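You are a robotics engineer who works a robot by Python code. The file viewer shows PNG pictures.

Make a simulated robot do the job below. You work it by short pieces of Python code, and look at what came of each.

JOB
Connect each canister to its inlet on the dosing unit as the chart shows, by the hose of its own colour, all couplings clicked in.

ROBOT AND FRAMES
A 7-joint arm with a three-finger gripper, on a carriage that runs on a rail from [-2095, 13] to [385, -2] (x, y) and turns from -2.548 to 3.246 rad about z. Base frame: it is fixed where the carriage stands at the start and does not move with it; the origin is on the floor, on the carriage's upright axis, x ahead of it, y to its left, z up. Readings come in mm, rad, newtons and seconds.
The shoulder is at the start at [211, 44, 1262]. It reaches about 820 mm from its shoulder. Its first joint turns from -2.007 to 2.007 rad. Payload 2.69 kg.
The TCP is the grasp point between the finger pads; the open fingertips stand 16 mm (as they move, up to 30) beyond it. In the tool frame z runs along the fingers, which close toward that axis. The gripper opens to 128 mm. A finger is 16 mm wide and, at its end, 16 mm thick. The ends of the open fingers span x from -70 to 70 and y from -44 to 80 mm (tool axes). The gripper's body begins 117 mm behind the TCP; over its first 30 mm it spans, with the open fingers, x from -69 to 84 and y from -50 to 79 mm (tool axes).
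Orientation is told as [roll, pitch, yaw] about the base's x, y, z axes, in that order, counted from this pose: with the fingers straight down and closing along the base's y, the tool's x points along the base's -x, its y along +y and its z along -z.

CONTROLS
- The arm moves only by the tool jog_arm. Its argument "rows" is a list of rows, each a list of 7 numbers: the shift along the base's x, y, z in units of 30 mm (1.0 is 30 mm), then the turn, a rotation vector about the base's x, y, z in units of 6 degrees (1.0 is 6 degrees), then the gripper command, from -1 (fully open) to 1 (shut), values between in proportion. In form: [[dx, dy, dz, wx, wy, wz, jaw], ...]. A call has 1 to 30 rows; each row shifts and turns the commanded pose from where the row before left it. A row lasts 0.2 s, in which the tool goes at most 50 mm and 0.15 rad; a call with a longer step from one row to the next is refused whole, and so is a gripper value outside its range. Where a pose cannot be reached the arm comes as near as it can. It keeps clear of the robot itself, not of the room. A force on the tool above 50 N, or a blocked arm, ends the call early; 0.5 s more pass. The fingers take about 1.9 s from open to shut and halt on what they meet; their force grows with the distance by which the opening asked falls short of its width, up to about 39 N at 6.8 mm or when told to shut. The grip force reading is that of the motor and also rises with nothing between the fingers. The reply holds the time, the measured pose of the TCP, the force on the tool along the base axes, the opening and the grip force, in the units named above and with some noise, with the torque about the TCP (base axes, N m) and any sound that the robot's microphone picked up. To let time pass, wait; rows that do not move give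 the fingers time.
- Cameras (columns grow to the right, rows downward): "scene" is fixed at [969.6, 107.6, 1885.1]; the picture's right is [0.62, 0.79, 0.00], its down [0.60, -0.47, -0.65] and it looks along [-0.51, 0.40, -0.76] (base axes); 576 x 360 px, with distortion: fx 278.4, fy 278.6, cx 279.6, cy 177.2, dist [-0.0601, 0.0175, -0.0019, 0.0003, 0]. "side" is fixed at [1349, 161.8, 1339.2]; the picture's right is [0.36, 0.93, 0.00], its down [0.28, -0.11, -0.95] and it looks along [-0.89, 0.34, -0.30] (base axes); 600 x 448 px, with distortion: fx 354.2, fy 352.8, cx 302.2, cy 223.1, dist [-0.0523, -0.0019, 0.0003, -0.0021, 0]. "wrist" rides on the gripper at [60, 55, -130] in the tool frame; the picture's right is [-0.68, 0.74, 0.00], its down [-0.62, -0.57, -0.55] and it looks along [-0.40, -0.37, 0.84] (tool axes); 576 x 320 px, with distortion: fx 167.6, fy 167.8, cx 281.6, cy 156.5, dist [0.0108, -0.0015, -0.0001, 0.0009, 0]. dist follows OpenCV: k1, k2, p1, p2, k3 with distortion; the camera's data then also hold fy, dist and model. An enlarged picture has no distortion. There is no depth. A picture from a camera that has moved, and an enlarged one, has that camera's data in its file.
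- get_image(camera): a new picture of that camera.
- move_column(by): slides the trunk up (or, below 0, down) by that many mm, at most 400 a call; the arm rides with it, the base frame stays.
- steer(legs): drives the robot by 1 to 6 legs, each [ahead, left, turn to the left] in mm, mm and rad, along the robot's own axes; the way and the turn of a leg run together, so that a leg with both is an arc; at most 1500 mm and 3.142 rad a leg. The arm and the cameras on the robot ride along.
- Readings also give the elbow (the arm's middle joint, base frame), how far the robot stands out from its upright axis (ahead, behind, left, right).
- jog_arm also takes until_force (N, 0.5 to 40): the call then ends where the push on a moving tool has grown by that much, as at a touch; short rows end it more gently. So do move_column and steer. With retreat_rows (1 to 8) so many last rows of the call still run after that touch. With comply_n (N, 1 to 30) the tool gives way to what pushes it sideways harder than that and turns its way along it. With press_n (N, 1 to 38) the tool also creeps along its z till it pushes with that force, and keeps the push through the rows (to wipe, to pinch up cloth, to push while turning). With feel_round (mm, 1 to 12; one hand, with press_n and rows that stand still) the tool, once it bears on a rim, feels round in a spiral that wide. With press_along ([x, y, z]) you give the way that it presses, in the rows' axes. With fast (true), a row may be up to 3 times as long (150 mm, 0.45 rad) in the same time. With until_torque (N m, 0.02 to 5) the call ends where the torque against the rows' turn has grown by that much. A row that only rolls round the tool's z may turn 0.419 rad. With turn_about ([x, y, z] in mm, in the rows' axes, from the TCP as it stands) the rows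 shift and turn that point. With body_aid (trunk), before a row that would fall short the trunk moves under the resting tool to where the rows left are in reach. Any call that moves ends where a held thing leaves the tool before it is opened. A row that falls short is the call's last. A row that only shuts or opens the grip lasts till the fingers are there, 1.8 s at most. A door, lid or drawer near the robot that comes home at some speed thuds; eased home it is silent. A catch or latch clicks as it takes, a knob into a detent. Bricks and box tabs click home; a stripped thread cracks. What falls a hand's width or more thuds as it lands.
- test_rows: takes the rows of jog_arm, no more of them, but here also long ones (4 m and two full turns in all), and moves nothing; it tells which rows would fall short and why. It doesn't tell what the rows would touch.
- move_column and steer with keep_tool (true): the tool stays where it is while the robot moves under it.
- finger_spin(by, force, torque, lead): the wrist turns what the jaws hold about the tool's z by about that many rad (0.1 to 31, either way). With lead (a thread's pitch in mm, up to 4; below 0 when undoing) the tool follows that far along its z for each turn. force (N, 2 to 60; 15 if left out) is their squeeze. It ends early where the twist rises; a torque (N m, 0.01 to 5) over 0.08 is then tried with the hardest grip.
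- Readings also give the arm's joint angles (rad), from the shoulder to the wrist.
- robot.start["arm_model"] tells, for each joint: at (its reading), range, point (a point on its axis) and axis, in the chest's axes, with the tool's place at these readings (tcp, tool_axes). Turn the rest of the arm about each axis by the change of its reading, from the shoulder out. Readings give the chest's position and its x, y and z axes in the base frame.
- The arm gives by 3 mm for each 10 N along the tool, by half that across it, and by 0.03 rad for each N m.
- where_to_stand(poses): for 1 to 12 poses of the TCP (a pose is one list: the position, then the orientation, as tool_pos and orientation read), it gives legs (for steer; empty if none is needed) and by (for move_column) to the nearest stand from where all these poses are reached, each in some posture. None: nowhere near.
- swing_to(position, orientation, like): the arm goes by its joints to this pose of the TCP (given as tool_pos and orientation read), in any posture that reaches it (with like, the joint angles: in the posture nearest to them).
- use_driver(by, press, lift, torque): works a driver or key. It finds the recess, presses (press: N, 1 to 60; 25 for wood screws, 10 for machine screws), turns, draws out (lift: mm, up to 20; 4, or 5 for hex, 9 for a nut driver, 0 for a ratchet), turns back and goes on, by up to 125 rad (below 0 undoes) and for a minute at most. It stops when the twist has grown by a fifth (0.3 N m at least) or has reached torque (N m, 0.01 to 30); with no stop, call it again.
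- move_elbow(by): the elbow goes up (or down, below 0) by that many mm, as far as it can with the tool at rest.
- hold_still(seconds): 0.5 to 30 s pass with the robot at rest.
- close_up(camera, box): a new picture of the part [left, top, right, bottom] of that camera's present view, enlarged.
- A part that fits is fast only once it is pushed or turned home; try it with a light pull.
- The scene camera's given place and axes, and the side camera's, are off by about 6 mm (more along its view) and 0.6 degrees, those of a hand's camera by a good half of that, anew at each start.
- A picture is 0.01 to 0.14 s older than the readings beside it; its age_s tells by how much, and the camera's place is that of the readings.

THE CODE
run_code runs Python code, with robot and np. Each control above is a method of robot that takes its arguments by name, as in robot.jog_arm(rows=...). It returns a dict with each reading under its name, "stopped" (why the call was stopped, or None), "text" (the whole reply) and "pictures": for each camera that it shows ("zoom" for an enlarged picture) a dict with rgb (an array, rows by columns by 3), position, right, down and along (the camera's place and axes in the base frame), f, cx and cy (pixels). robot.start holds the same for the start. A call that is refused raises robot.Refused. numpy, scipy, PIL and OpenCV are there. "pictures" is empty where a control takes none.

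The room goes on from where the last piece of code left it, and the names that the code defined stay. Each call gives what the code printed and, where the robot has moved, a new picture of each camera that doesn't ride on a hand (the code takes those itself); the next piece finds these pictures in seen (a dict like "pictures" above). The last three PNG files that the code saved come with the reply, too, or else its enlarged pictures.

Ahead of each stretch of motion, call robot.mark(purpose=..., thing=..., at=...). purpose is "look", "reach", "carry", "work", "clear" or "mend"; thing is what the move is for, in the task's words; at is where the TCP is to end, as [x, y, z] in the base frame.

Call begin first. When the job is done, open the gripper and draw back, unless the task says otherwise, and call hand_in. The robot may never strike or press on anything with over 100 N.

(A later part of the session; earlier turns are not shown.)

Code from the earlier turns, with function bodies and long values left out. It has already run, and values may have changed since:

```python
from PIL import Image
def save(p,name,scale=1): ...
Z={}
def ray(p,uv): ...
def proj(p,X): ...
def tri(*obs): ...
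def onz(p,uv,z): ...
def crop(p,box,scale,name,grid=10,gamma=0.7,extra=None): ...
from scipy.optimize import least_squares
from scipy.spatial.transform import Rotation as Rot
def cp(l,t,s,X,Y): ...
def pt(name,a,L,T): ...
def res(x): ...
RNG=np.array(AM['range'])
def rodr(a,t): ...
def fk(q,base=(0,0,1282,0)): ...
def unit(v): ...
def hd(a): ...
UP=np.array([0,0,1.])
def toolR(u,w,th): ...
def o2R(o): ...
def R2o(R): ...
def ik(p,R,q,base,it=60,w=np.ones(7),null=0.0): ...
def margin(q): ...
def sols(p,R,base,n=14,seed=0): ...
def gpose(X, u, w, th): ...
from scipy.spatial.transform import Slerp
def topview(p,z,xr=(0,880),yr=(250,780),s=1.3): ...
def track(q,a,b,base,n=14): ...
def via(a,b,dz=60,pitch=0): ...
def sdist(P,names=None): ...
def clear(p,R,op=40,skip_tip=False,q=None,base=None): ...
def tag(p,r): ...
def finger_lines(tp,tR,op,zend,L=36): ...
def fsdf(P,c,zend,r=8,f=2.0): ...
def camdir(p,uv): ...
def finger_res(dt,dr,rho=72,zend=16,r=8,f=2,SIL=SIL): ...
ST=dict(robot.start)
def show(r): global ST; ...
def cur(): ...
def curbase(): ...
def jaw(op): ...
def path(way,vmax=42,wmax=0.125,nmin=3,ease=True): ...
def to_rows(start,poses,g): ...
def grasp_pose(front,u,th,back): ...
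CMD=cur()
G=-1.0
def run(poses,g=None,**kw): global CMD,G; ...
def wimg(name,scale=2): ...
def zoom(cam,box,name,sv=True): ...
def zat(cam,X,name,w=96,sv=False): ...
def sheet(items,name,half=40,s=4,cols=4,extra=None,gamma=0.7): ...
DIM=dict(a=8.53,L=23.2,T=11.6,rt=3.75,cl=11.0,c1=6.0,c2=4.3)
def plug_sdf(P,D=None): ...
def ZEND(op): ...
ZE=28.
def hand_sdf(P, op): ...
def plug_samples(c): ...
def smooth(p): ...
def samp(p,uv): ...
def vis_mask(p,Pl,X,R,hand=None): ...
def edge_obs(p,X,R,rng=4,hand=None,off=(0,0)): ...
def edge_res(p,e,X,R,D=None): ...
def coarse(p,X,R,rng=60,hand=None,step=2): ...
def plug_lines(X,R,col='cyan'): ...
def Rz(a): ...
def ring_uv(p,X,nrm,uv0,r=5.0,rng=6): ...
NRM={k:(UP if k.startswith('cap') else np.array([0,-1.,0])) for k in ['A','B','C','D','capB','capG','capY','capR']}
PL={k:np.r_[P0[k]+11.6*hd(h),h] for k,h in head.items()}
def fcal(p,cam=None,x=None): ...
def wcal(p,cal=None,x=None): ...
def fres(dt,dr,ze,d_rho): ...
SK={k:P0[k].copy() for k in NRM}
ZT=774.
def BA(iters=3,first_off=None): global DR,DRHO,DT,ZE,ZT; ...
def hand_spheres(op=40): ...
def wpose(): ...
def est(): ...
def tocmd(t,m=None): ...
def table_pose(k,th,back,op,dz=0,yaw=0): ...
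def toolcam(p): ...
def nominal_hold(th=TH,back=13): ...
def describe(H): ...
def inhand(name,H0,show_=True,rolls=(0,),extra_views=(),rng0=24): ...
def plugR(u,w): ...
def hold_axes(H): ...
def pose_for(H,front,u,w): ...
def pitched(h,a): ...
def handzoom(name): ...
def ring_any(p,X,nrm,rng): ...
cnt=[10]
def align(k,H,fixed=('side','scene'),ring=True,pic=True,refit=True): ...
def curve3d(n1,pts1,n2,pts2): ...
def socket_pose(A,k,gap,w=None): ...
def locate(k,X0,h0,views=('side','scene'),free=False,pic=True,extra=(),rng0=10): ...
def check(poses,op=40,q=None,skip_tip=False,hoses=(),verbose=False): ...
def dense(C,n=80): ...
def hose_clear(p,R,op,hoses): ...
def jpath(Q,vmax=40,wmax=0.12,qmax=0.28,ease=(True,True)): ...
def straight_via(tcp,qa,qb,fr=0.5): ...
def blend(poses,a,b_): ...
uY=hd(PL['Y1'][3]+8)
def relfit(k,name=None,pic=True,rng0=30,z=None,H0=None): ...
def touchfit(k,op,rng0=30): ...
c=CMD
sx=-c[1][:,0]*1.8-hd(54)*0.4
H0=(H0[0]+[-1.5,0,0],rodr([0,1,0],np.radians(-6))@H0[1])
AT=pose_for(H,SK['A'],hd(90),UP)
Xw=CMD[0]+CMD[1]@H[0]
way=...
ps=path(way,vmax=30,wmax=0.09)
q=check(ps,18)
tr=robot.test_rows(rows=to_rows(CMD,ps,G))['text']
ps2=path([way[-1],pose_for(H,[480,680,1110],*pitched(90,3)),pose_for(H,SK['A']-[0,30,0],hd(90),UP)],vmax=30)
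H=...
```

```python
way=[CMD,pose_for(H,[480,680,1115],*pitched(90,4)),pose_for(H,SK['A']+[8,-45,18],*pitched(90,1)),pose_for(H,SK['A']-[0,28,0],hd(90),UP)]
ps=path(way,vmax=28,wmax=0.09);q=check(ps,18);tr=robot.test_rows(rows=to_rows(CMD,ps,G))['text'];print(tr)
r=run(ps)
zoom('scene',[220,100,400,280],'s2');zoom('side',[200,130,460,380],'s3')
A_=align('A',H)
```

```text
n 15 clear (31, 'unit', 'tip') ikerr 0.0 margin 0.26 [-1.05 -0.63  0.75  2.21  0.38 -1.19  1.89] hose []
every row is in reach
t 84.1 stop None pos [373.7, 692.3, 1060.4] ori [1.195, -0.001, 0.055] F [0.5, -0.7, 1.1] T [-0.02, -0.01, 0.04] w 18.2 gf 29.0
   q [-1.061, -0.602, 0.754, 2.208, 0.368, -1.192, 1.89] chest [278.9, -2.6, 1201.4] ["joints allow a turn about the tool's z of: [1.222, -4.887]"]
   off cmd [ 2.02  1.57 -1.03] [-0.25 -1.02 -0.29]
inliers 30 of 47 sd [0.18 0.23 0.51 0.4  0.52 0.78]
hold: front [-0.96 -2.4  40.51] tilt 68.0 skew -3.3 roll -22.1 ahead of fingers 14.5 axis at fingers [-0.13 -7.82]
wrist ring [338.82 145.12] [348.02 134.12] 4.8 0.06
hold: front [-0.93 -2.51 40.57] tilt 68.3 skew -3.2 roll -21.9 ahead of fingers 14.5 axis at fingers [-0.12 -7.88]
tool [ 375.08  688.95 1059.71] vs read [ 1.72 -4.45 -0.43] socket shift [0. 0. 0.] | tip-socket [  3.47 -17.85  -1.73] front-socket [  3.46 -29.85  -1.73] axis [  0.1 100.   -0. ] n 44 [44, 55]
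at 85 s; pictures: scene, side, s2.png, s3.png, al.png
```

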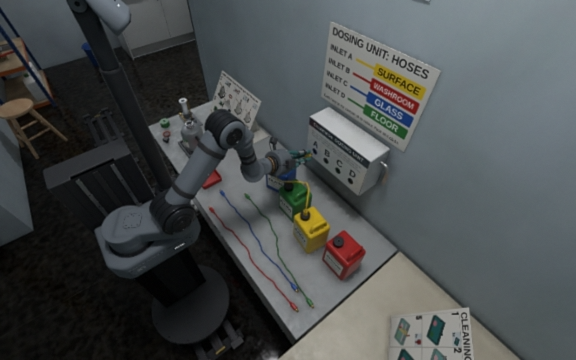

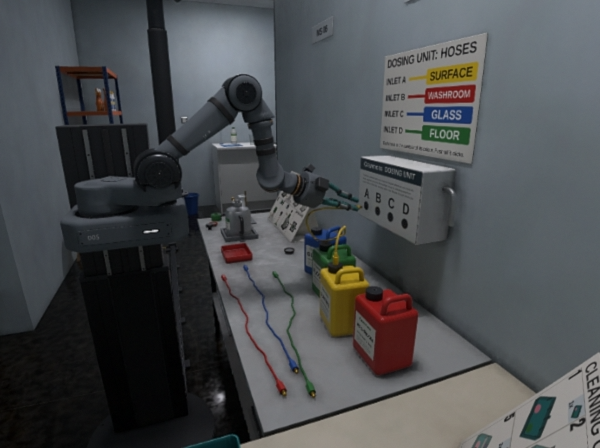

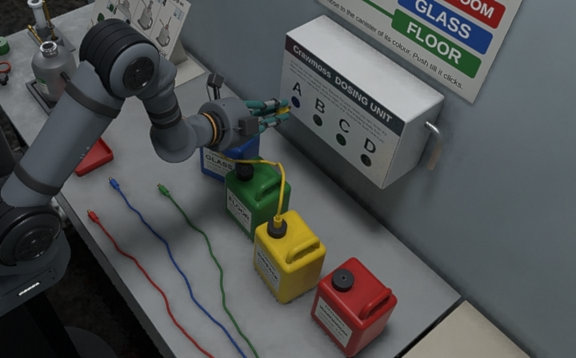

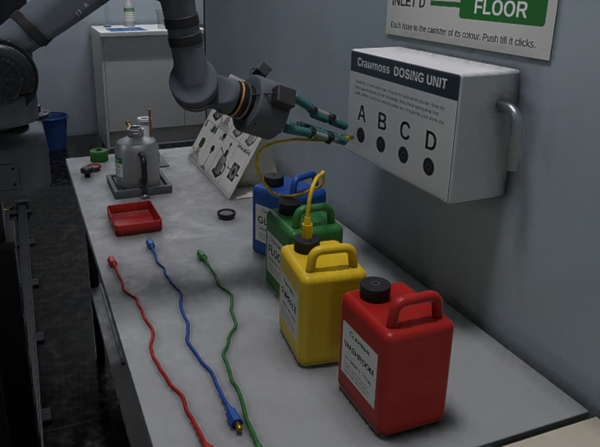

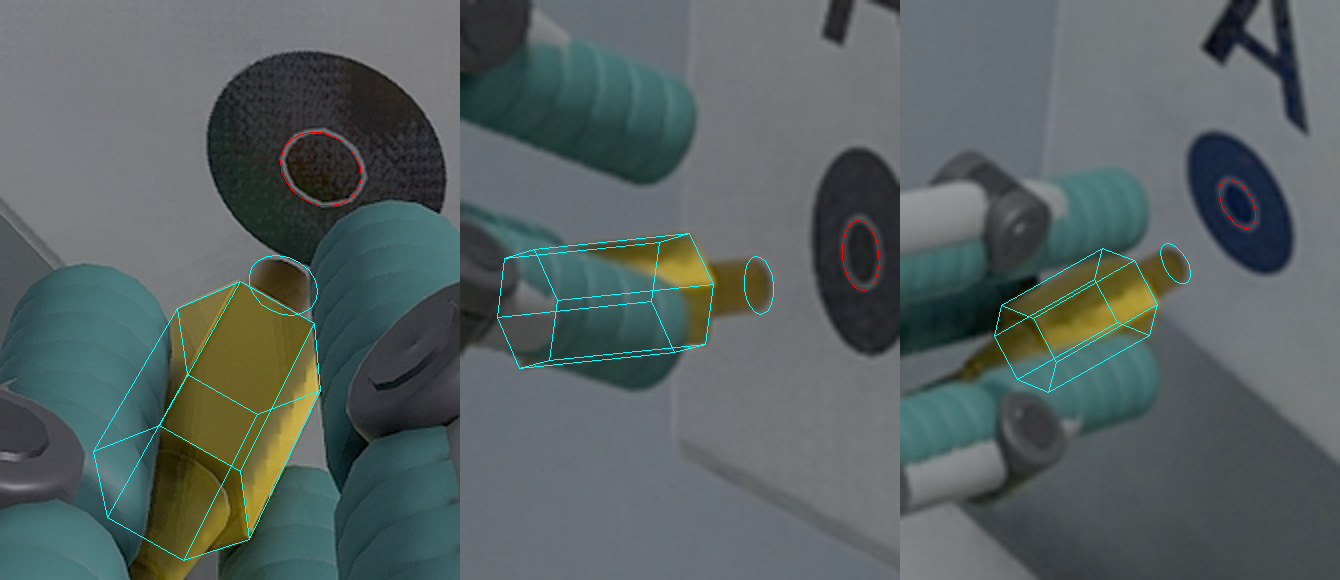

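```python
for k in 'ABCD': NRM[k]=unit([-0.0064,-1,0])
def align(k,H,fixed=('side','scene'),ring=True,pic=True,refit=True,rolls=(0,),rng0=8):
    cnt[0]+=1;n='m%d'%cnt[0];zoom('wrist',[222,97,330,157] if ring else [222,105,330,165],n,False);pw=Z[n];pt_=toolcam(pw);op=ST['gripper_width']
    if refit: H=inhand(n,H,False,rolls=rolls,rng0=12)
    a=cur();tp=(pw['tp']+a[0])/2;tR=pw['tR'];tp0,tR0=tp.copy(),tR.copy();S=SK[k].copy();X,R=H
    V=[zat(c,tp+tR@X,n+c,w=100 if c=='side' else 96) for c in fixed];ro=[]
    for it,rng in enumerate((5,3,2.5,2.5,2)):
        if ring and it==2:
            St=(S-tp)@tR;u,rr,sc=ring_uv(pt_,St,NRM[k]@tR,proj(pt_,St),r=4.9,rng=7 if fixed else 22)
            print('wrist ring off',u-proj(pt_,St),round(rr,1),round(sc,2))
            if sc>0.3: ro.append(u)
        ew=edge_obs(pt_,X,R,2.5);Pw=ew['f'](DIM)[0][ew['m']]
        ev=[edge_obs(v,tp+tR@X,tR@R,rng,hand=(tp,tR,op),off=coarse(v,tp+tR@X,tR@R,rng0,(tp,tR,op),1) if it==0 else (0,0)) for v in V];Pv=[e['f'](DIM)[0][e['m']] for e in ev]
        def unp(x): return tp+x[:3],Rot.from_rotvec(x[3:6]/100).as_matrix()@tR,X+x[6:9],Rot.from_rotvec(x[9:12]/20).as_matrix()@R,S+x[12:15]
        def fn(x):
            p_,R_,X2,R2,S2=unp(x);u=R2[:,0];c=X2+u*(ZE-5-X2[2])/u[2]
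            o=[((proj(pt_,Pw@R2.T+X2)-ew['uv'])*ew['n']).sum(1)*ew['w']]
            for v,e,P in zip(V,ev,Pv): o.append(((proj(v,(P@R2.T+X2)@R_.T+p_)-e['uv'])*e['n']).sum(1)*e['w']/0.9)
            for uv in ro: o.append(np.tile(proj(pt_,(S2-p_)@R_)-uv,6)/1.0)
            o+=[[c[0]/0.15],(p_-tp0)/2.0,Rot.from_matrix(R_@tR0.T).as_rotvec()/0.002,np.tile(S2-SK[k],4)/0.6,x[9:12]*0.3]
            return np.concatenate(o)
        s=least_squares(fn,np.zeros(15),loss='soft_l1' if it==0 else 'cauchy');tp,tR,X,R,S=unp(s.x)
    H=(X,R);describe(H);Xw=tp+tR@X;Rw=tR@R;tip=Xw+Rw[:,0]*12
    rho=op/2+8;f3=tp+tR@np.array([0,rho+6,ZE-2.6])
    print('tool',tp,'vs read',tp-tp0,'socket shift',S-SK[k],'| tip-socket',tip-S,'front-socket',Xw-S,'axis',(Rw[:,0]*100).round(1),'n',len(Pw),[len(P) for P in Pv],'| top finger behind front %.1f'%((Xw-f3)@Rw[:,0]-2))
    if pic:
        a_=unit(np.cross(NRM[k],[1,0,0]));b_=np.cross(NRM[k],a_);circ=np.array([S+4.9*(np.cos(t)*a_+np.sin(t)*b_) for t in np.linspace(0,2*np.pi,25)])
        ims=[crop(pt_,(190,30,420,320),2,None,grid=0,extra=plug_lines(X,R)+[((circ-tp)@tR,'red')])]
        for v in V:
            uv=proj(v,Xw).astype(int);ims.append(crop(v,(uv[0]-55,uv[1]-72,uv[0]+55,uv[1]+73),4,None,grid=0,extra=plug_lines(Xw,Rw)+[(circ,'red')]))
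        Sx=Image.new('RGB',(sum(i.width for i in ims),580));x=0
        for i in ims: Sx.paste(i,(x,0));x+=i.width
        Sx.save('al.png')
    return dict(H=H,m=(tp,tR),S=S,X=Xw,R=Rw)
t=socket_pose(A_,'A',14.5)
r=run(path([CMD,t],vmax=7,nmin=3))
A_=align('A',A_['H'])
```

```text
t 88.5 stop None pos [368.9, 708.0, 1061.3] ori [1.192, 0.0, 0.044] F [-0.3, 0.8, 0.2] T [-0.02, -0.01, 0.01] w 18.2 gf 28.8
   q [-1.086, -0.585, 0.766, 2.143, 0.367, -1.126, 1.862] chest [278.8, -2.4, 1201.4] ["joints allow a turn about the tool's z of: [1.222, -4.887]"]
   off cmd [ 0.95  1.94 -1.84] [-3.7  -0.15 -6.18]
inliers 34 of 49 sd [0.4  0.35 1.18 0.45 0.43 0.77]
hold: front [-0.67 -2.39 40.48] tilt 68.1 skew -2.7 roll -21.2 ahead of fingers 14.5 axis at fingers [ 0.01 -7.78]
wrist ring off [3.8 3. ] 5.0 0.28
hold: front [-0.58 -2.29 40.15] tilt 68.1 skew -2.8 roll -21.3 ahead of fingers 14.1 axis at fingers [ 0.1  -7.53]
tool [ 370.76  704.95 1060.84] vs read [ 2.52 -3.63  0.15] socket shift [0. 0. 0.] | tip-socket [-0.8  -2.13 -0.16] front-socket [ -0.84 -14.13  -0.2 ] axis [  0.4 100.    0.3] n 44 [44, 55] | top finger behind front 0.8
at 89 s; pictures: scene, side, al.png
```

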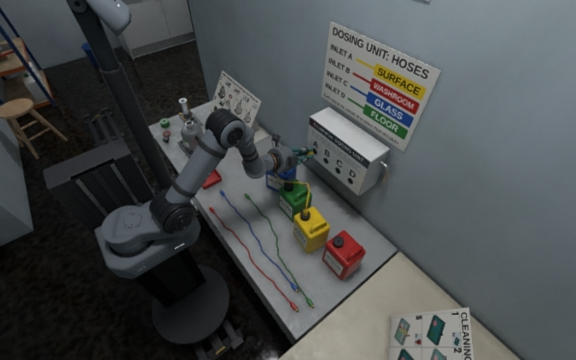

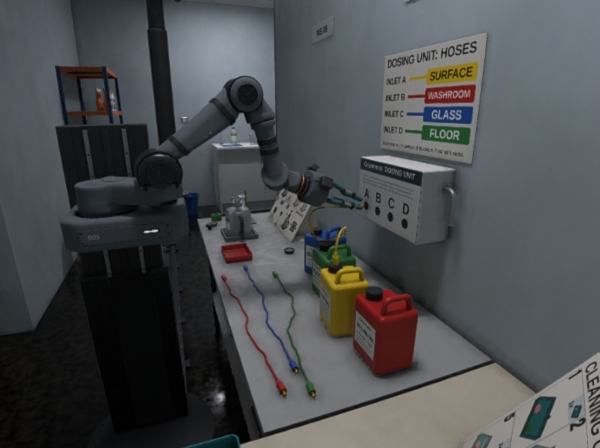

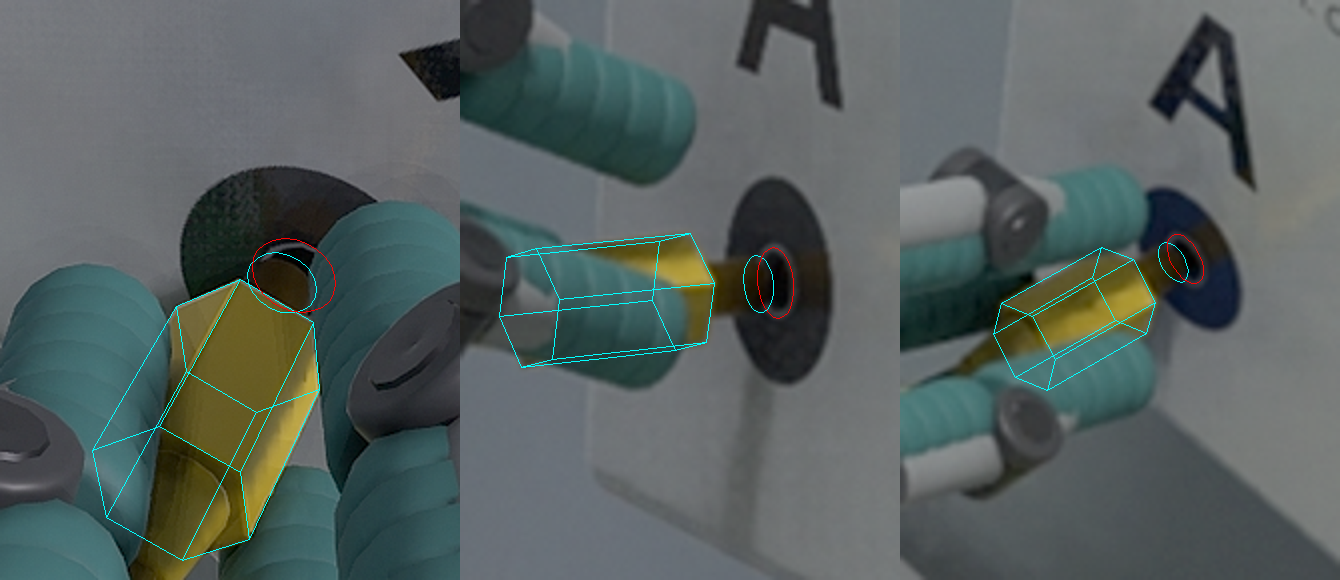

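```python
def push(A,k,extra=7.5,fmax=24):
    g0=(A['X']-A['S'])@NRM[k]
    ps=[socket_pose(A,k,g) for g in [min(g0-0.4,13.8),12.6,11.2,9.6,8.0,6.4]]
    r=run(ps,until_force=5)
    if r['stopped']: print('stopped early');return r
    c=CMD;r=run([(c[0]-NRM[k]*d,c[1]) for d in np.linspace(0,6.4+extra,10)[1:]],until_force=fmax)
    return r
A_['S']=A_['S']+[0.25,0,0]
robot.mark(purpose='work',thing='push the yellow coupling into inlet A',at=list(AT[0]))
r=push(A_,'A')
A_=align('A',A_['H'],ring=False)
```

```text
t 90.6 stop None pos [370.5, 712.1, 1062.6] ori [1.19, 0.001, 0.043] F [1.3, -3.0, 0.5] T [-0.04, -0.02, -0.05] w 18.2 gf 28.1
   q [-1.089, -0.576, 0.77, 2.117, 0.354, -1.096, 1.85] chest [279.0, -3.1, 1201.4] ["joints allow a turn about the tool's z of: [1.222, -4.887]"]
   off cmd [ 1.61 -1.75 -0.85] [-2.73  0.73 -4.35]
t 92.8 stop None pos [369.6, 720.8, 1061.7] ori [1.186, 0.0, 0.045] F [0.3, -12.4, 0.0] T [-0.17, -0.01, -0.03] w 18.2 gf 29.2
   q [-1.098, -0.56, 0.782, 2.066, 0.33, -1.04, 1.834] chest [278.2, -3.5, 1199.8] ["joints allow a turn about the tool's z of: [1.222, -4.887]", 'heard: snap']
   off cmd [ 0.62 -6.95 -1.75] [-6.68 -0.45 -2.35]
inliers 32 of 43 sd [0.19 0.23 0.56 0.45 0.52 0.77]
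hold: front [-0.74 -2.25 40.61] tilt 67.4 skew -2.6 roll -22.0 ahead of fingers 14.7 axis at fingers [-0.07 -7.87]
hold: front [-0.42 -2.01 39.6 ] tilt 67.9 skew -2.9 roll -21.9 ahead of fingers 13.5 axis at fingers [ 0.26 -7.09]
tool [ 372.34  719.6  1061.48] vs read [ 2.5  -2.07  0.19] socket shift [0. 0. 0.] | tip-socket [ 0.78 11.97  0.59] front-socket [ 0.68 -0.03  0.6 ] axis [  0.8 100.   -0.1] n 42 [38, 45] | top finger behind front 0.3
at 93 s; pictures: scene, side, al.png
```

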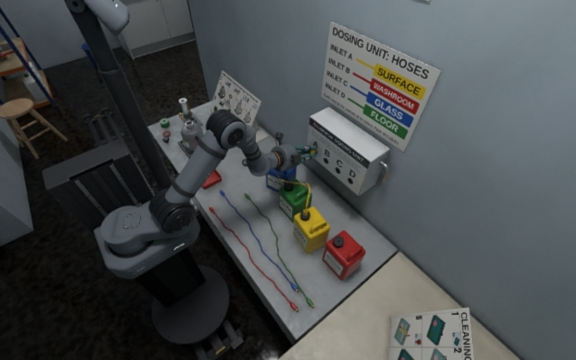

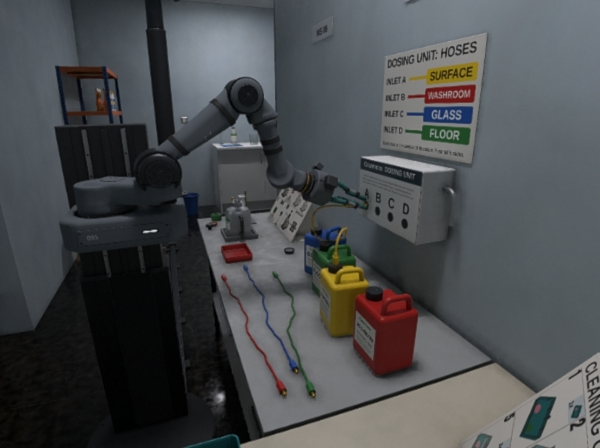

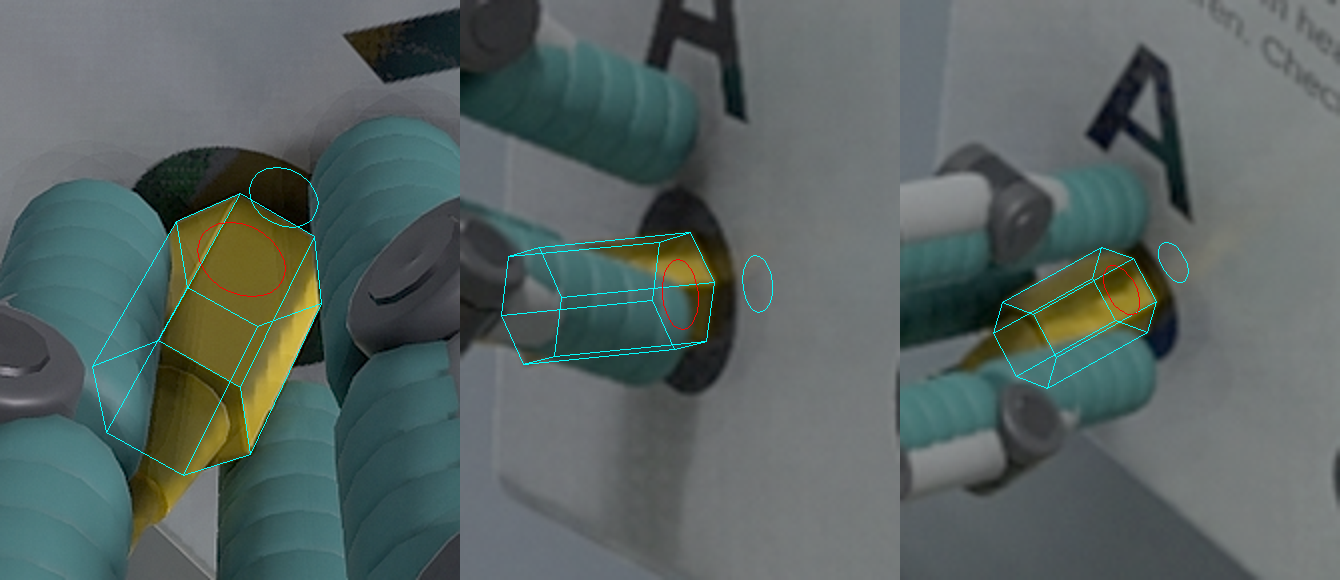

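```python
c=CMD
r=run([(c[0]+NRM['A']*d,c[1]) for d in (4,7.5,9.5,10.8)])
A_=align('A',A_['H'],ring=False,pic=False)
zoom('scene',[255,140,351,235],'e1',False);zoom('side',[285,185,385,275],'e2',False)
crop('e1',(100,0,480,358),3,'s1',grid=20);crop('e2',(50,0,550,447),2,'s2',grid=20)
```

```text
t 96.2 stop None pos [369.6, 720.6, 1061.4] ori [1.195, -0.002, 0.041] F [0.9, 4.0, -1.3] T [-0.01, -0.03, -0.06] w 18.2 gf 28.2
   q [-1.093, -0.571, 0.78, 2.084, 0.347, -1.073, 1.841] chest [279.6, -0.4, 1201.9] ["joints allow a turn about the tool's z of: [1.222, -4.887]"]
   off cmd [ 0.69  3.65 -2.05] [ 2.4  -2.04 -6.35]
inliers 30 of 44 sd [0.2  0.25 0.6  0.44 0.56 0.81]
hold: front [-0.71 -2.32 40.67] tilt 67.6 skew -2.5 roll -22.0 ahead of fingers 14.7 axis at fingers [-0.06 -7.91]
hold: front [-0.68 -2.32 40.63] tilt 67.7 skew -2.5 roll -21.9 ahead of fingers 14.7 axis at fingers [-0.05 -7.88]
tool [ 371.69  718.76 1061.82] vs read [ 2.23 -3.17  0.48] socket shift [0. 0. 0.] | tip-socket [ 0.33 12.11  0.68] front-socket [0.31 0.11 0.55] axis [  0.1 100.    1.1] n 41 [41, 46] | top finger behind front 1.0
at 98 s; pictures: scene, side, s1.png, s2.png
```

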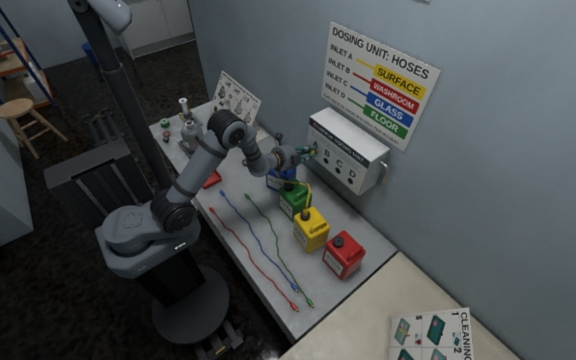

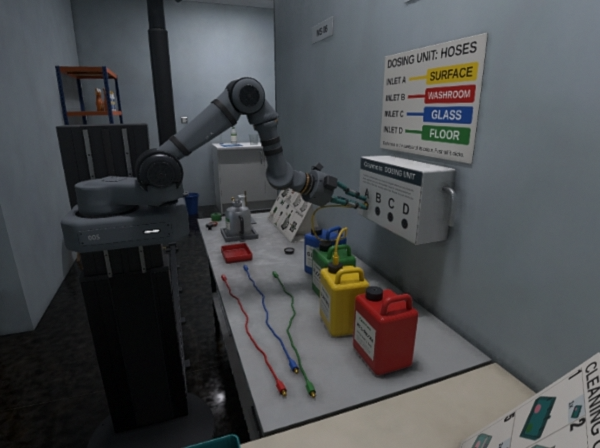

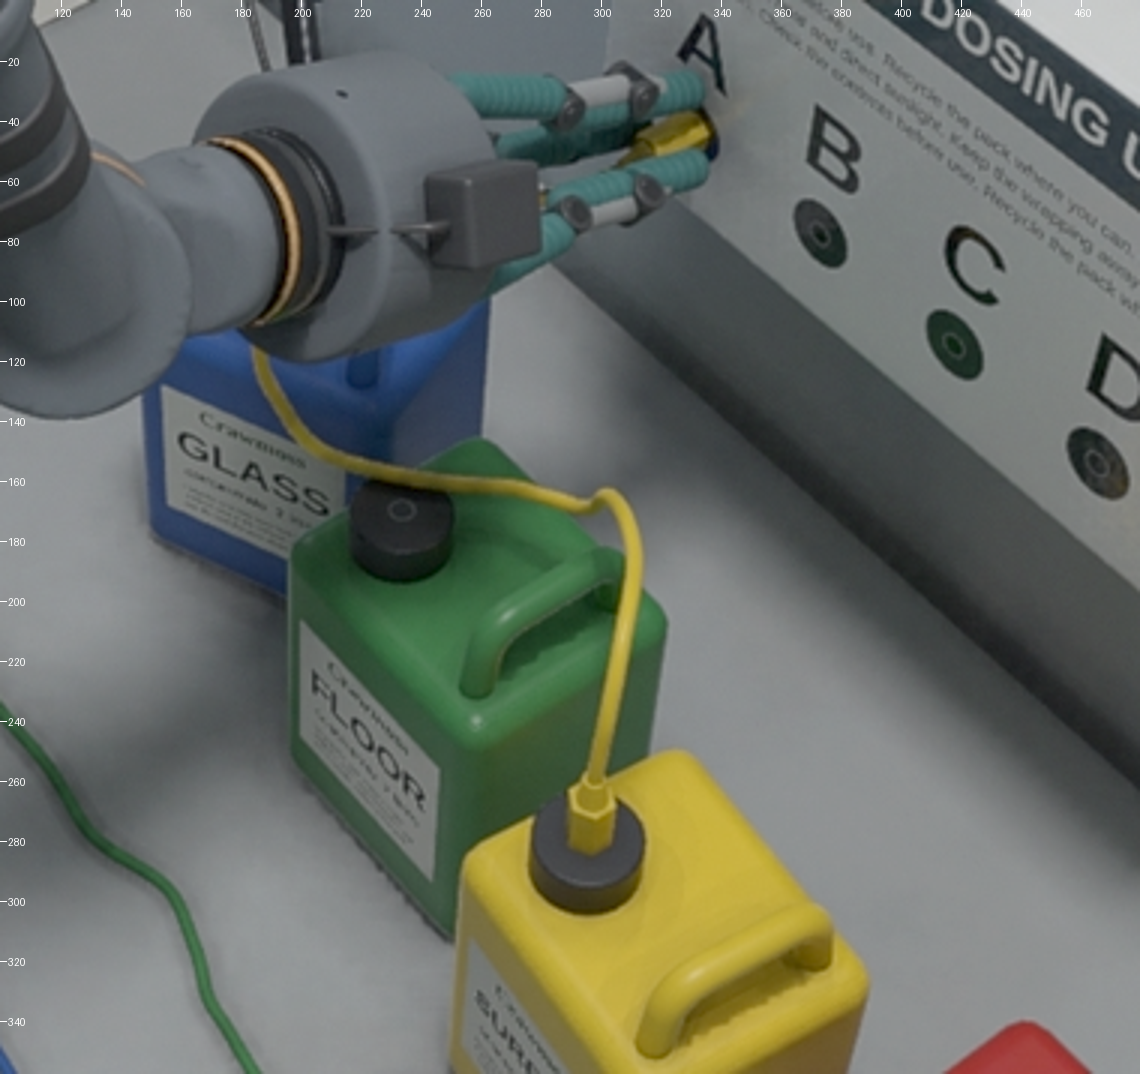

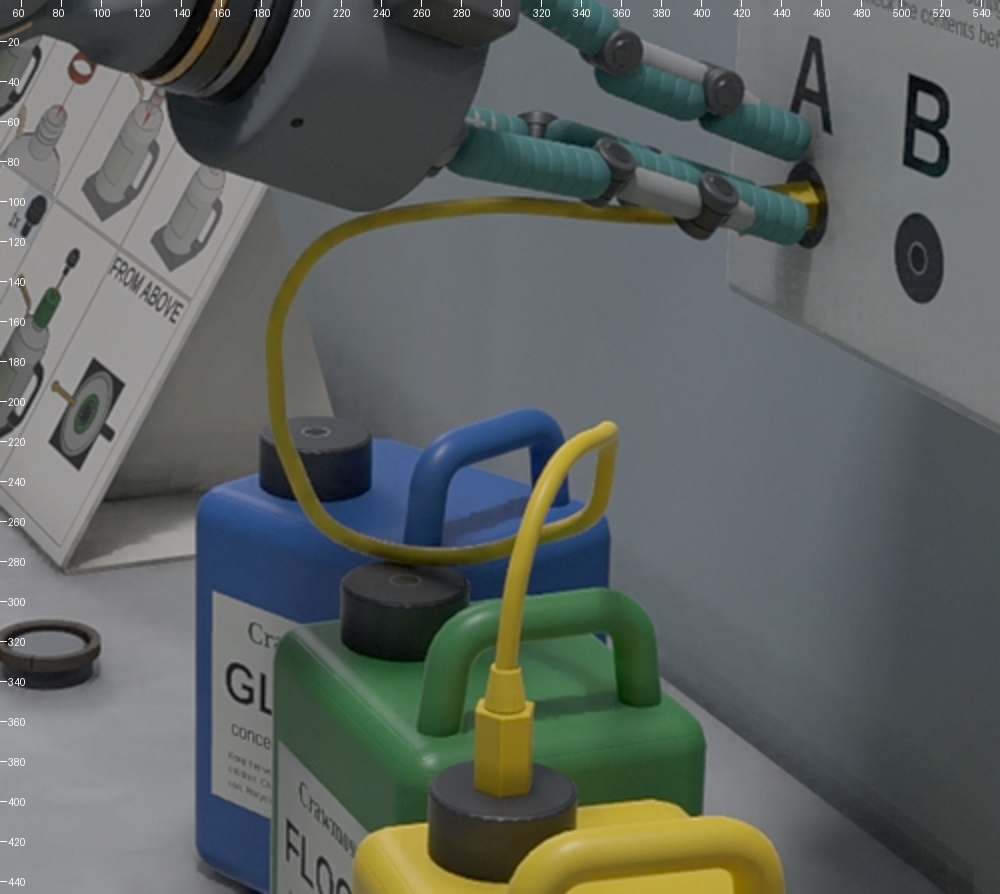

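```python
p1=[cp(50,0,2,*v) for v in [(345,228),(290,285),(274,350),(282,435),(308,505),(355,542),(420,556),(500,549),(570,524),(600,500),(609,450),(604,431),(560,460),(528,520),(512,600),(507,665)]]
p2=[cp(100,0,3,*v) for v in [(258,348),(275,400),(315,450),(380,470),(450,483),(520,490),(585,506),(598,497),(618,503),(634,550),(626,630),(608,710),(595,778)]]
Cc=curve3d('e1',p2,'e2',p1[1:]);print(Cc)
print(tri(('e1',p2[-1]),('e2',p1[-1])))
```

```text
[[ 315.08  587.37  984.12]
 [ 326.19  586.99  964.01]
 [ 393.05  554.75 1019.46]
 [ 360.85  612.18  936.1 ]
 [ 387.13  625.73  943.13]
 [ 414.41  637.4   956.41]
 [ 448.03  639.31  977.95]
 [ 452.5   641.1   986.21]
 [ 472.61  630.2  1009.87]
 [ 493.68  619.49 1012.29]
 [ 524.7   587.28 1024.11]
 [ 537.1   569.98 1005.84]
 [ 538.87  565.73  970.78]]
(array([538.87, 565.73, 970.78]), [0.0, 0.0])
at 98 s; pictures: none, as the robot has not moved
```

```python
def fit_hose(views,init,e0,e1,L=555,n=29):
    """views: [(name,[uv..])]; e0,e1: (point, direction out of the coupling)"""
    C=dense(np.array(init,float),n);h=L/(n-1)
    def full(x): return np.vstack([e0[0],x.reshape(-1,3),e1[0]])
    def fn(x):
        P=full(x);o=[]
        for nm,uvs in views:
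            Q=proj(Z[nm],P);a=Q[:-1];d=Q[1:]-a;U=np.array(uvs,float)[:,None]
            t=np.clip(((U-a)*d).sum(-1)/(d*d).sum(-1),0,1);e=U-a-t[...,None]*d;i=(e**2).sum(-1).argmin(1);o.append(e[np.arange(len(i)),i].ravel()/2.)
        E=np.vstack([e0[0]-e0[1]*h,P,e1[0]-e1[1]*h])
        o+=[(np.linalg.norm(np.diff(P,axis=0),axis=1)-h)/0.7,np.diff(E,2,axis=0).ravel()/3]
        return np.concatenate(o)
    s=least_squares(fn,C[1:-1].ravel());print('cost',s.cost.round(1));return full(s.x)
p1b=[cp(50,0,2,*v) for v in [(650,217),(570,209),(480,205),(400,213)]]+p1
eA=(SK['A']+[0,-35,0],np.array([0,-1.,0]));eY=(SK['capY']+[0,0,35],UP)
HY=fit_hose([('e2',p1b),('e1',p2)],[eA[0],[360,620,1050],[340,560,1010],[340,590,960],[387,625,945],[450,640,985],[500,610,1020],[538,570,1005],eY[0]],eA,eY);print(HY.round())
crop('e1',(100,0,480,358),2,'s1',grid=20,extra=[(HY,'red')]);crop('e2',(50,0,550,447),2,'s2',grid=20,extra=[(HY,'red')])
```

```text
cost 50.9
[[ 371.  721. 1044.]
 [ 367.  701. 1045.]
 [ 361.  682. 1047.]
 [ 352.  665. 1048.]
 [ 341.  648. 1048.]
 [ 329.  633. 1045.]
 [ 317.  618. 1040.]
 [ 306.  606. 1029.]
 [ 300.  598. 1012.]
 [ 299.  593.  993.]
 [ 305.  592.  974.]
 [ 314.  592.  957.]
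 [ 329.  595.  944.]
 [ 346.  602.  937.]
 [ 363.  612.  936.]
 [ 379.  622.  940.]
 [ 396.  630.  946.]
 [ 413.  637.  955.]
 [ 429.  641.  965.]
 [ 445.  641.  977.]
 [ 458.  639.  991.]
 [ 471.  632. 1005.]
 [ 485.  623. 1016.]
 [ 499.  612. 1024.]
 [ 513.  599. 1026.]
 [ 525.  584. 1021.]
 [ 533.  573. 1007.]
 [ 538.  567.  989.]
 [ 540.  565.  970.]]
at 98 s; pictures: s1.png, s2.png
```

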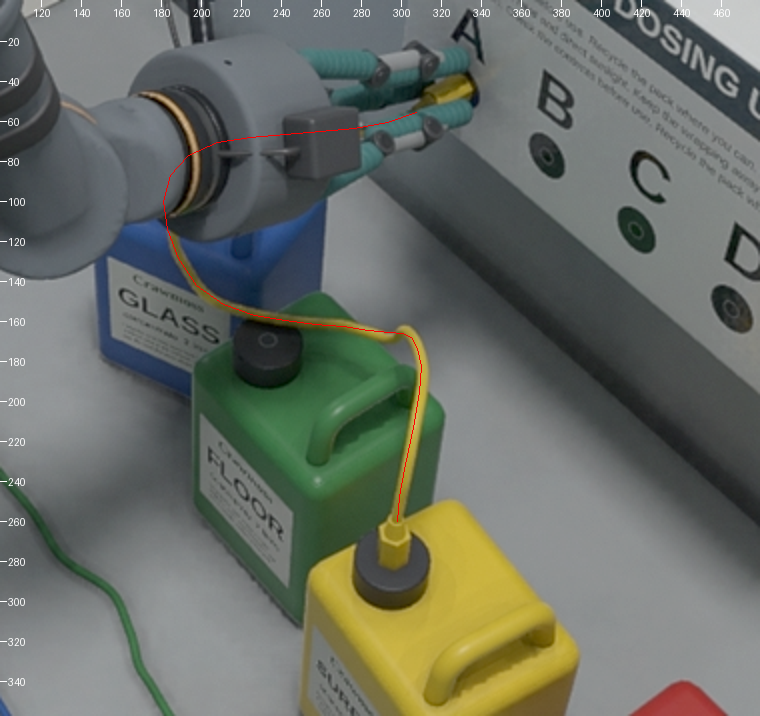

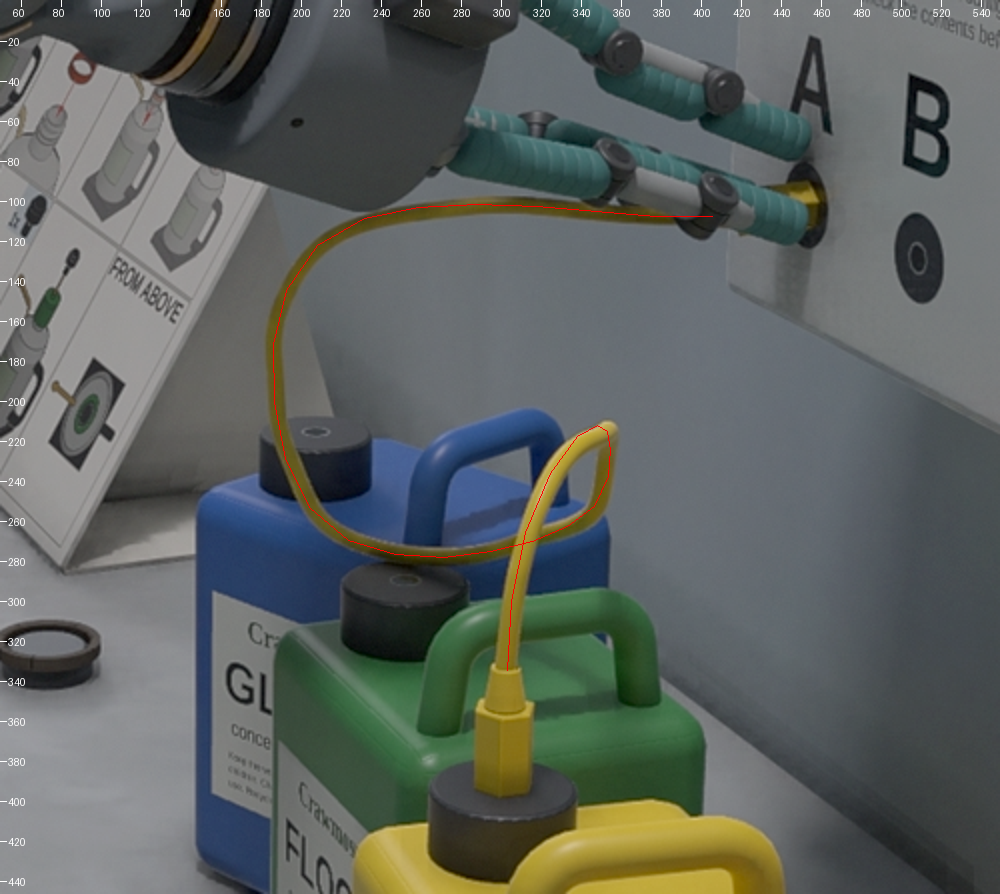

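```python
b=curbase();qn=np.array(ST['joint angles'])
locate('G1',PL['G1'][:3],PL['G1'][3],pic=False);locate('G2',PL['G2'][:3],PL['G2'][3])
PL['G1'][2]=PL['G2'][2]=ZT
for yaw in (-5,-8,-12):
    g=table_pose('G2',66,12.8,30,yaw=yaw);print(yaw,clear(*g,30,True))
gG2=table_pose('G2',66,12.8,30,yaw=-8);uG=hd(PL['G2'][3]-8)
pre=(gG2[0]-uG*10+UP*17,gG2[1]);hi=(gG2[0]-uG*35+UP*110-hd(90)*15,toolR(hd(PL['G2'][3]-18),UP,55))
ret=(CMD[0]-CMD[1][:,2]*55+UP*12,CMD[1]);qr,_=ik(*ret,qn,b)
qh,e=ik(*hi,np.array([-.9,-.6,1.3,1.7,0.9,1.1,-1.3]),b);qp,e2=ik(*pre,qh,b);print(qr,qh,qp,e,e2)
qv=straight_via(np.array([325,520,1045.]),qr,qh,0.5);print(qv,fk(qv,b)[0],fk(qv,b)[1][:,2])
ps,Qs=jpath([qn,qr,qv,qh,qp],wmax=0.13);ps=blend(ps,None,pre);check(ps,30,hoses=[HY],verbose=True)
print(robot.test_rows(rows=to_rows(CMD,ps,jaw(30))[:30])['text'])
```

```text
G1 [793.48 393.89 765.93] heading -5.1 pitch 0.1 roll -0.1 inl 0.68 [95, 99]
G2 [194.81 486.21 766.01] heading -178.9 pitch 0.0 roll 0.1 inl 0.85 [85, 90]
-5 [(10, 'cY', 'wr'), (20, 'cG', 'box'), (33, 'table', 'body')]
-8 [(24, 'cY', 'wr'), (29, 'cG', 'box'), (33, 'table', 'body')]
-12 [(33, 'table', 'body'), (41, 'cG', 'box'), (43, 'cY', 'wr')]
[-1.05 -0.64  0.6   2.34  0.4  -1.16  1.87] [-0.69 -0.8   1.13  2.06  1.51  1.14 -1.94] [-0.8  -0.64  1.64  1.4   1.13  1.36 -1.85] 0.0048786621076190905 0.00034781012686758
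[-0.88 -0.97  0.3   2.29  0.96  0.   -0.03] [ 325.01  520.17 1044.81] [-0.14  0.5  -0.86]
[ 369.  711. 1070.] [-1.08 -0.59  0.75  2.14  0.36 -1.1   1.85] (8, 'unit', 'tip')
[ 369.  686. 1078.] [-1.06 -0.62  0.68  2.25  0.37 -1.13  1.86] (33, 'unit', 'tip')
[ 372.  667. 1105.] [-1.05 -0.64  0.58  2.34  0.41 -1.16  1.86] (52, 'unit', 'tip')
[ 378.  661. 1127.] [-1.09 -0.62  0.47  2.37  0.46 -1.06  1.69] (58, 'unit', 'tip')
[ 382.  650. 1123.] [-1.13 -0.59  0.42  2.39  0.49 -0.94  1.51] (69, 'unit', 'tip')
[ 382.  637. 1114.] [-1.16 -0.56  0.37  2.41  0.5  -0.83  1.34] (81, 'unit', 'tip')
[ 379.  622. 1103.] [-1.19 -0.53  0.33  2.42  0.5  -0.71  1.18] (96, 'unit', 'tip')
[ 374.  606. 1091.] [-1.21 -0.5   0.3   2.44  0.48 -0.59  1.04] (112, 'unit', 'tip')
[ 366.  588. 1079.] [-1.23 -0.48  0.27  2.44  0.45 -0.47  0.91] (111, 'hB', 'tip')
[ 356.  570. 1068.] [-1.23 -0.48  0.25  2.45  0.39 -0.35  0.81] (110, 'cG', 'tip')
[ 345.  551. 1058.] [-1.21 -0.52  0.24  2.44  0.29 -0.23  0.77] (105, 'cG', 'tip')
[ 333.  532. 1049.] [-1.09 -0.69  0.25  2.4   0.15 -0.1   0.82] (107, 'cG', 'tip')
[ 321.  513. 1042.] [-0.64 -1.26  0.39  2.14  0.04  0.1   0.85] (105, 'cG', 'tip')
[ 311.  496. 1030.] [-0.37 -1.52  0.51  1.94  0.34  0.28  0.39] (103, 'cG', 'tip')
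[ 300.  479. 1016.] [-0.27 -1.6   0.58  1.86  0.52  0.4   0.06] (105, 'cG', 'tip')
[ 289.  465. 1002.] [-0.18 -1.65  0.66  1.79  0.65  0.52 -0.21] (111, 'cG', 'tip')
[277. 454. 988.] [-0.11 -1.68  0.75  1.72  0.77  0.64 -0.47] (120, 'cG', 'kn')
[266. 449. 972.] [-0.03 -1.71  0.85  1.64  0.89  0.75 -0.73] (119, 'cG', 'kn')
[259. 451. 955.] [ 0.04 -1.74  0.98  1.56  1.01  0.86 -0.97] (113, 'cG', 'kn')
[259. 459. 929.] [ 0.11 -1.75  1.13  1.47  1.15  0.96 -1.18] (101, 'cG', 'kn')
[262. 465. 901.] [ 0.14 -1.75  1.26  1.41  1.25  1.03 -1.27] (91, 'cG', 'kn')
[260. 475. 871.] [ 0.09 -1.67  1.42  1.29  1.29  1.12 -1.31] (67, 'cG', 'box')
[248. 488. 839.] [-0.06 -1.51  1.61  1.07  1.22  1.25 -1.37] (41, 'cG', 'box')
[241. 487. 816.] [-0.19 -1.39  1.73  0.93  1.13  1.32 -1.4 ] (29, 'cY', 'wr')
[238. 483. 804.] [-0.25 -1.33  1.78  0.87  1.08  1.36 -1.42] (18, 'table', 'tip')
n 25 clear (8, 'unit', 'tip') ikerr 0.0 margin 0.12 [-0.25 -1.33  1.78  0.87  1.08  1.36 -1.42] hose [7, 6, 21, 37, 29, 23, 18, 23, 22, 21, 24, 28, 36, 54, 66, 70, 77, 85, 82, 76, 76, 88, 82, 72, 72]
every row is in reach
at 102 s; pictures: scene, side, lo.png
```

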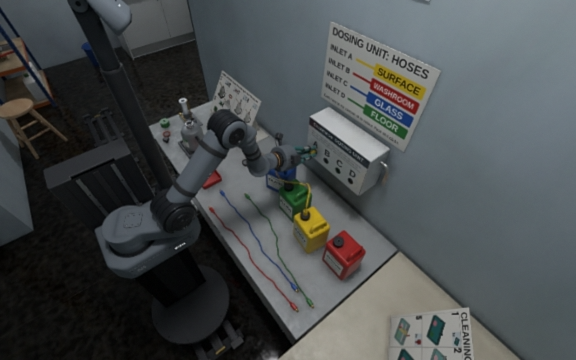

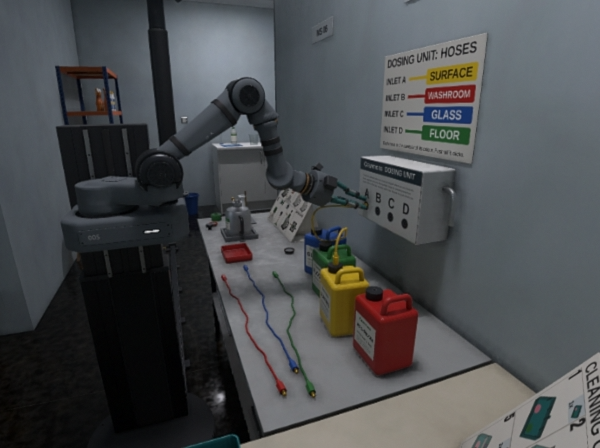

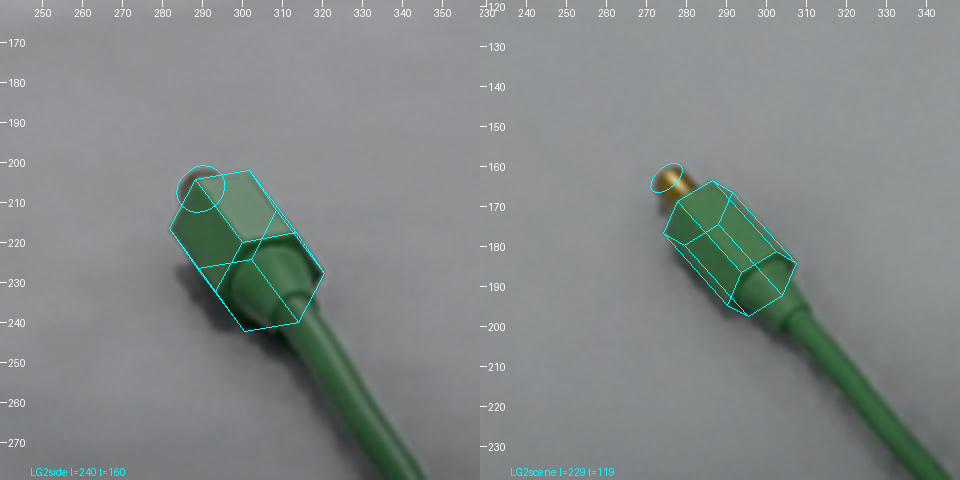

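```python
def ik1(p,R,q,j1):
    b=curbase();q=np.array(q,float);q[0]=j1
    def fn(x):
        t,Rt,_,_=fk(np.r_[j1,x],b);return np.r_[(t-p)/300,Rot.from_matrix(R@Rt.T).as_rotvec()]
    s=least_squares(fn,np.clip(q[1:],RNG[1:,0]+.01,RNG[1:,1]-.01),bounds=(RNG[1:,0],RNG[1:,1]));return np.r_[j1,s.x],s.cost
def straight_via(tcp,qa,qb,fr=0.5,j1=None):
    b=curbase();qm=qa*(1-fr)+qb*fr
    if j1 is not None: qm[0]=j1
    def fn(x):
        q=qm.copy();q[:4]=x;q[5]=0;return np.r_[(fk(q,b)[0]-tcp)/10,(x-qm[:4])*[20,1,1,1]]
    q=qm.copy();q[:4]=least_squares(fn,qm[:4]).x;q[5]=0;return q
ret=(CMD[0]-CMD[1][:,2]*45+UP*8,CMD[1]);qr,_=ik(*ret,qn,b)
qh,_=ik1(*hi,qh,-1.05);qp,_=ik1(*pre,qp,-1.05)
best=None
for j1 in (-1.35,-1.25,-1.15):
    qv=straight_via(np.array([320,545,1075.]),qr,qh,0.5,j1)
    ps,Qs=jpath([qn,qr,qv,qh,qp],wmax=0.13);ps=blend(ps,None,pre)
    q=qn;T=[q]
    for p_,R_ in ps: q,e=ik(p_,R_,q,b,it=25);T.append(q)
    st_=np.abs(np.diff(T,axis=0)).max();print(j1,round(st_,2),q)
    if best is None or st_<best[0]: best=(st_,ps)
ps=best[1];check(ps,30,hoses=[HY]);tr=robot.test_rows(rows=to_rows(CMD,ps,jaw(30)))['text'];print(tr)
if tr.startswith('every'):
    robot.mark(purpose='clear',thing='yellow coupling in inlet A',at=list(ret[0]))
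    r=run([CMD],jaw(30))
    robot.mark(purpose='reach',thing='green hose, left coupling',at=list(gG2[0]))
    r=run(ps)
    m=relfit('G2');zoom('side',[200,130,460,380],'s3')
```

```text
-1.35 0.3 [-0.38 -1.17  1.72  1.06  1.13  1.35 -1.56]
-1.25 0.32 [-0.34 -1.22  1.74  1.    1.12  1.35 -1.51]
-1.15 0.34 [-0.31 -1.25  1.75  0.97  1.11  1.35 -1.49]
n 25 clear (9, 'unit', 'tip') ikerr 0.1 margin 0.16 [-0.38 -1.17  1.72  1.06  1.13  1.35 -1.56] hose [7, 5, 24, 41, 42, 36, 32, 29, 28, 30, 36, 38, 37, 36, 47, 58, 63, 69, 67, 68, 74, 93, 85, 74, 72]
every row is in reach
t 105.7 stop None pos [370.6, 719.6, 1063.7] ori [1.193, -0.002, 0.041] F [-0.8, -2.2, 0.5] T [0.02, -0.03, 0.01] w 29.1 gf 0.0
   q [-1.093, -0.572, 0.778, 2.086, 0.349, -1.07, 1.84] chest [277.4, -1.8, 1201.0] ['mean force: [0.16, -0.36, -0.71]', "joints allow a turn about the tool's z of: [1.222, -4.887]"]
   off cmd [1.69 2.65 0.25] [ 0.4  -2.13 -6.35]
t 111.1 stop None pos [238.6, 480.5, 803.0] ori [1.155, -0.001, 1.452] F [-0.2, 0.4, -0.4] T [0.0, 0.01, 0.01] w 29.5 gf 0.0
   q [-0.412, -1.136, 1.716, 1.082, 1.127, 1.354, -1.578] chest [277.7, -1.5, 1201.0] ["joints allow a turn about the tool's z of: [4.887, -1.92]"]
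   off cmd [ 0.69 -2.29 -1.44] [1.36 2.94 1.66]
G2 seen [195.04 487.1  765.17] h -178.4 shift [ 0.23  0.89 -0.69] dh 0.5 inl 43 58
hold: front [ -1.21 -15.69  54.59] tilt 66.0 skew 8.4 roll 0.1 ahead of fingers 30.4 axis at fingers [ -5.66 -27.92]
at 111 s; pictures: scene, side, rel.png, s3.png
```

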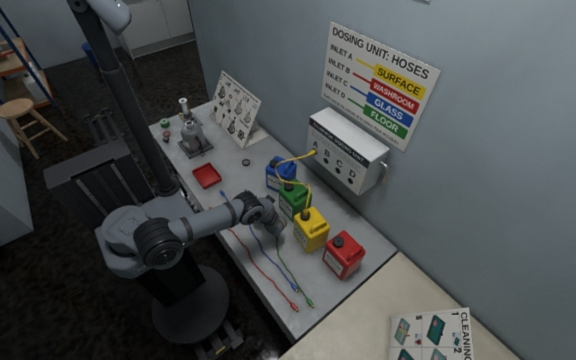

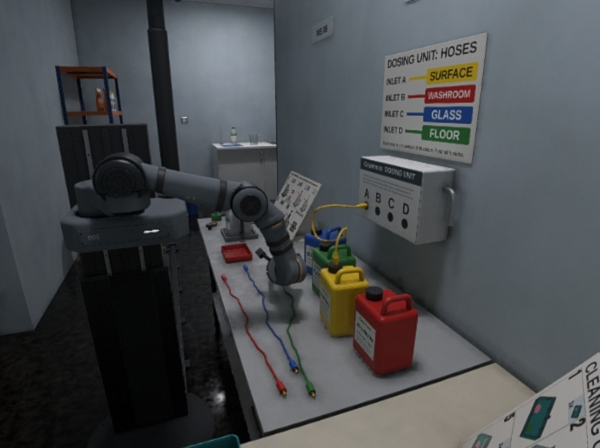

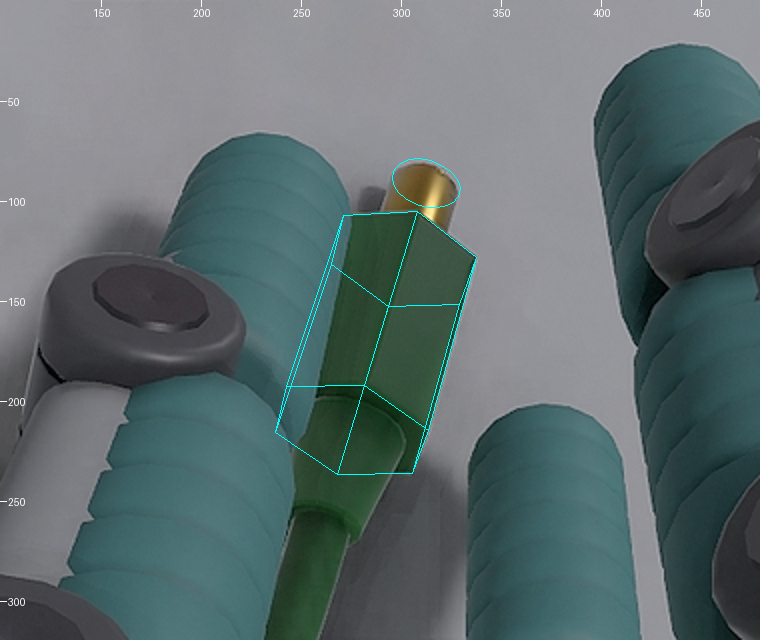

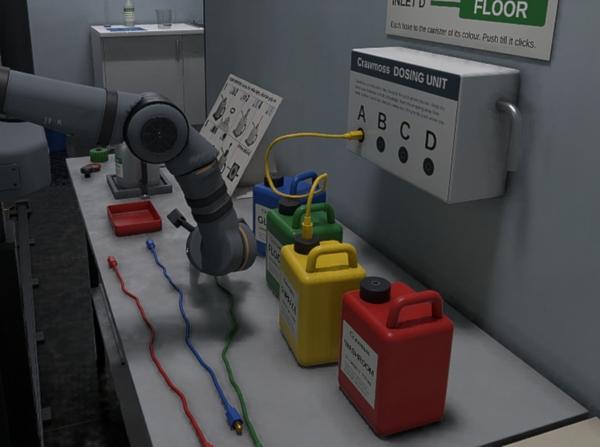

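```python
def touchdown(k,m,th,back,yaw=0,op=30,n=4):
    t=tocmd(table_pose(k,th,back,op,yaw=yaw),m);sl=Slerp([0,1],Rot.from_matrix([CMD[1],t[1]]));a=CMD[0];e=t[0]+UP*3.5;ps=[]
    for i in range(1,n+1):
        f=i/n;fh=min(1,f*1.5);ps.append((np.r_[a[:2]*(1-fh)+e[:2]*fh,a[2]*(1-f)+e[2]*f],sl(fh).as_matrix()))
    ps+=[(t[0]+UP*d,t[1]) for d in np.arange(2.3,-5.5,-1.1)]
    return run(ps,until_force=3)
r=touchdown('G2',m,66,13,yaw=-6)
m=touchfit('G2',30)
```

```text
t 113.3 stop stopped in row 9: the force on the tool changed by as much as was asked; the commanded pose now lies on the row's line, as far along as the tool got pos [230.0, 489.7, 789.3] ori [1.154, -0.001, 1.487] F [0.2, 1.4, 0.9] T [0.01, 0.04, -0.01] w 29.3 gf 0.1
   q [-0.504, -1.049, 1.784, 0.97, 1.073, 1.374, -1.539] chest [277.5, -1.6, 1200.9] ["joints allow a turn about the tool's z of: [4.887, -1.92]", "stopped in row 9: the force on the tool changed by as much as was asked; the commanded pose now lies on the row's line, as far along as the tool got"]
   off cmd [1.7  1.73 5.17] [ 2.11  2.66 -5.16]
tool height read - touch 1.1072061600568759
G2 [194.7  485.45 765.86] h -178.8 inl 40 59
hold: front [ 4.   -6.39 38.88] tilt 66.1 skew 6.1 roll 0.2 ahead of fingers 13.0 axis at fingers [  2.63 -11.63]
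at 113 s; pictures: scene, side, rel.png
```

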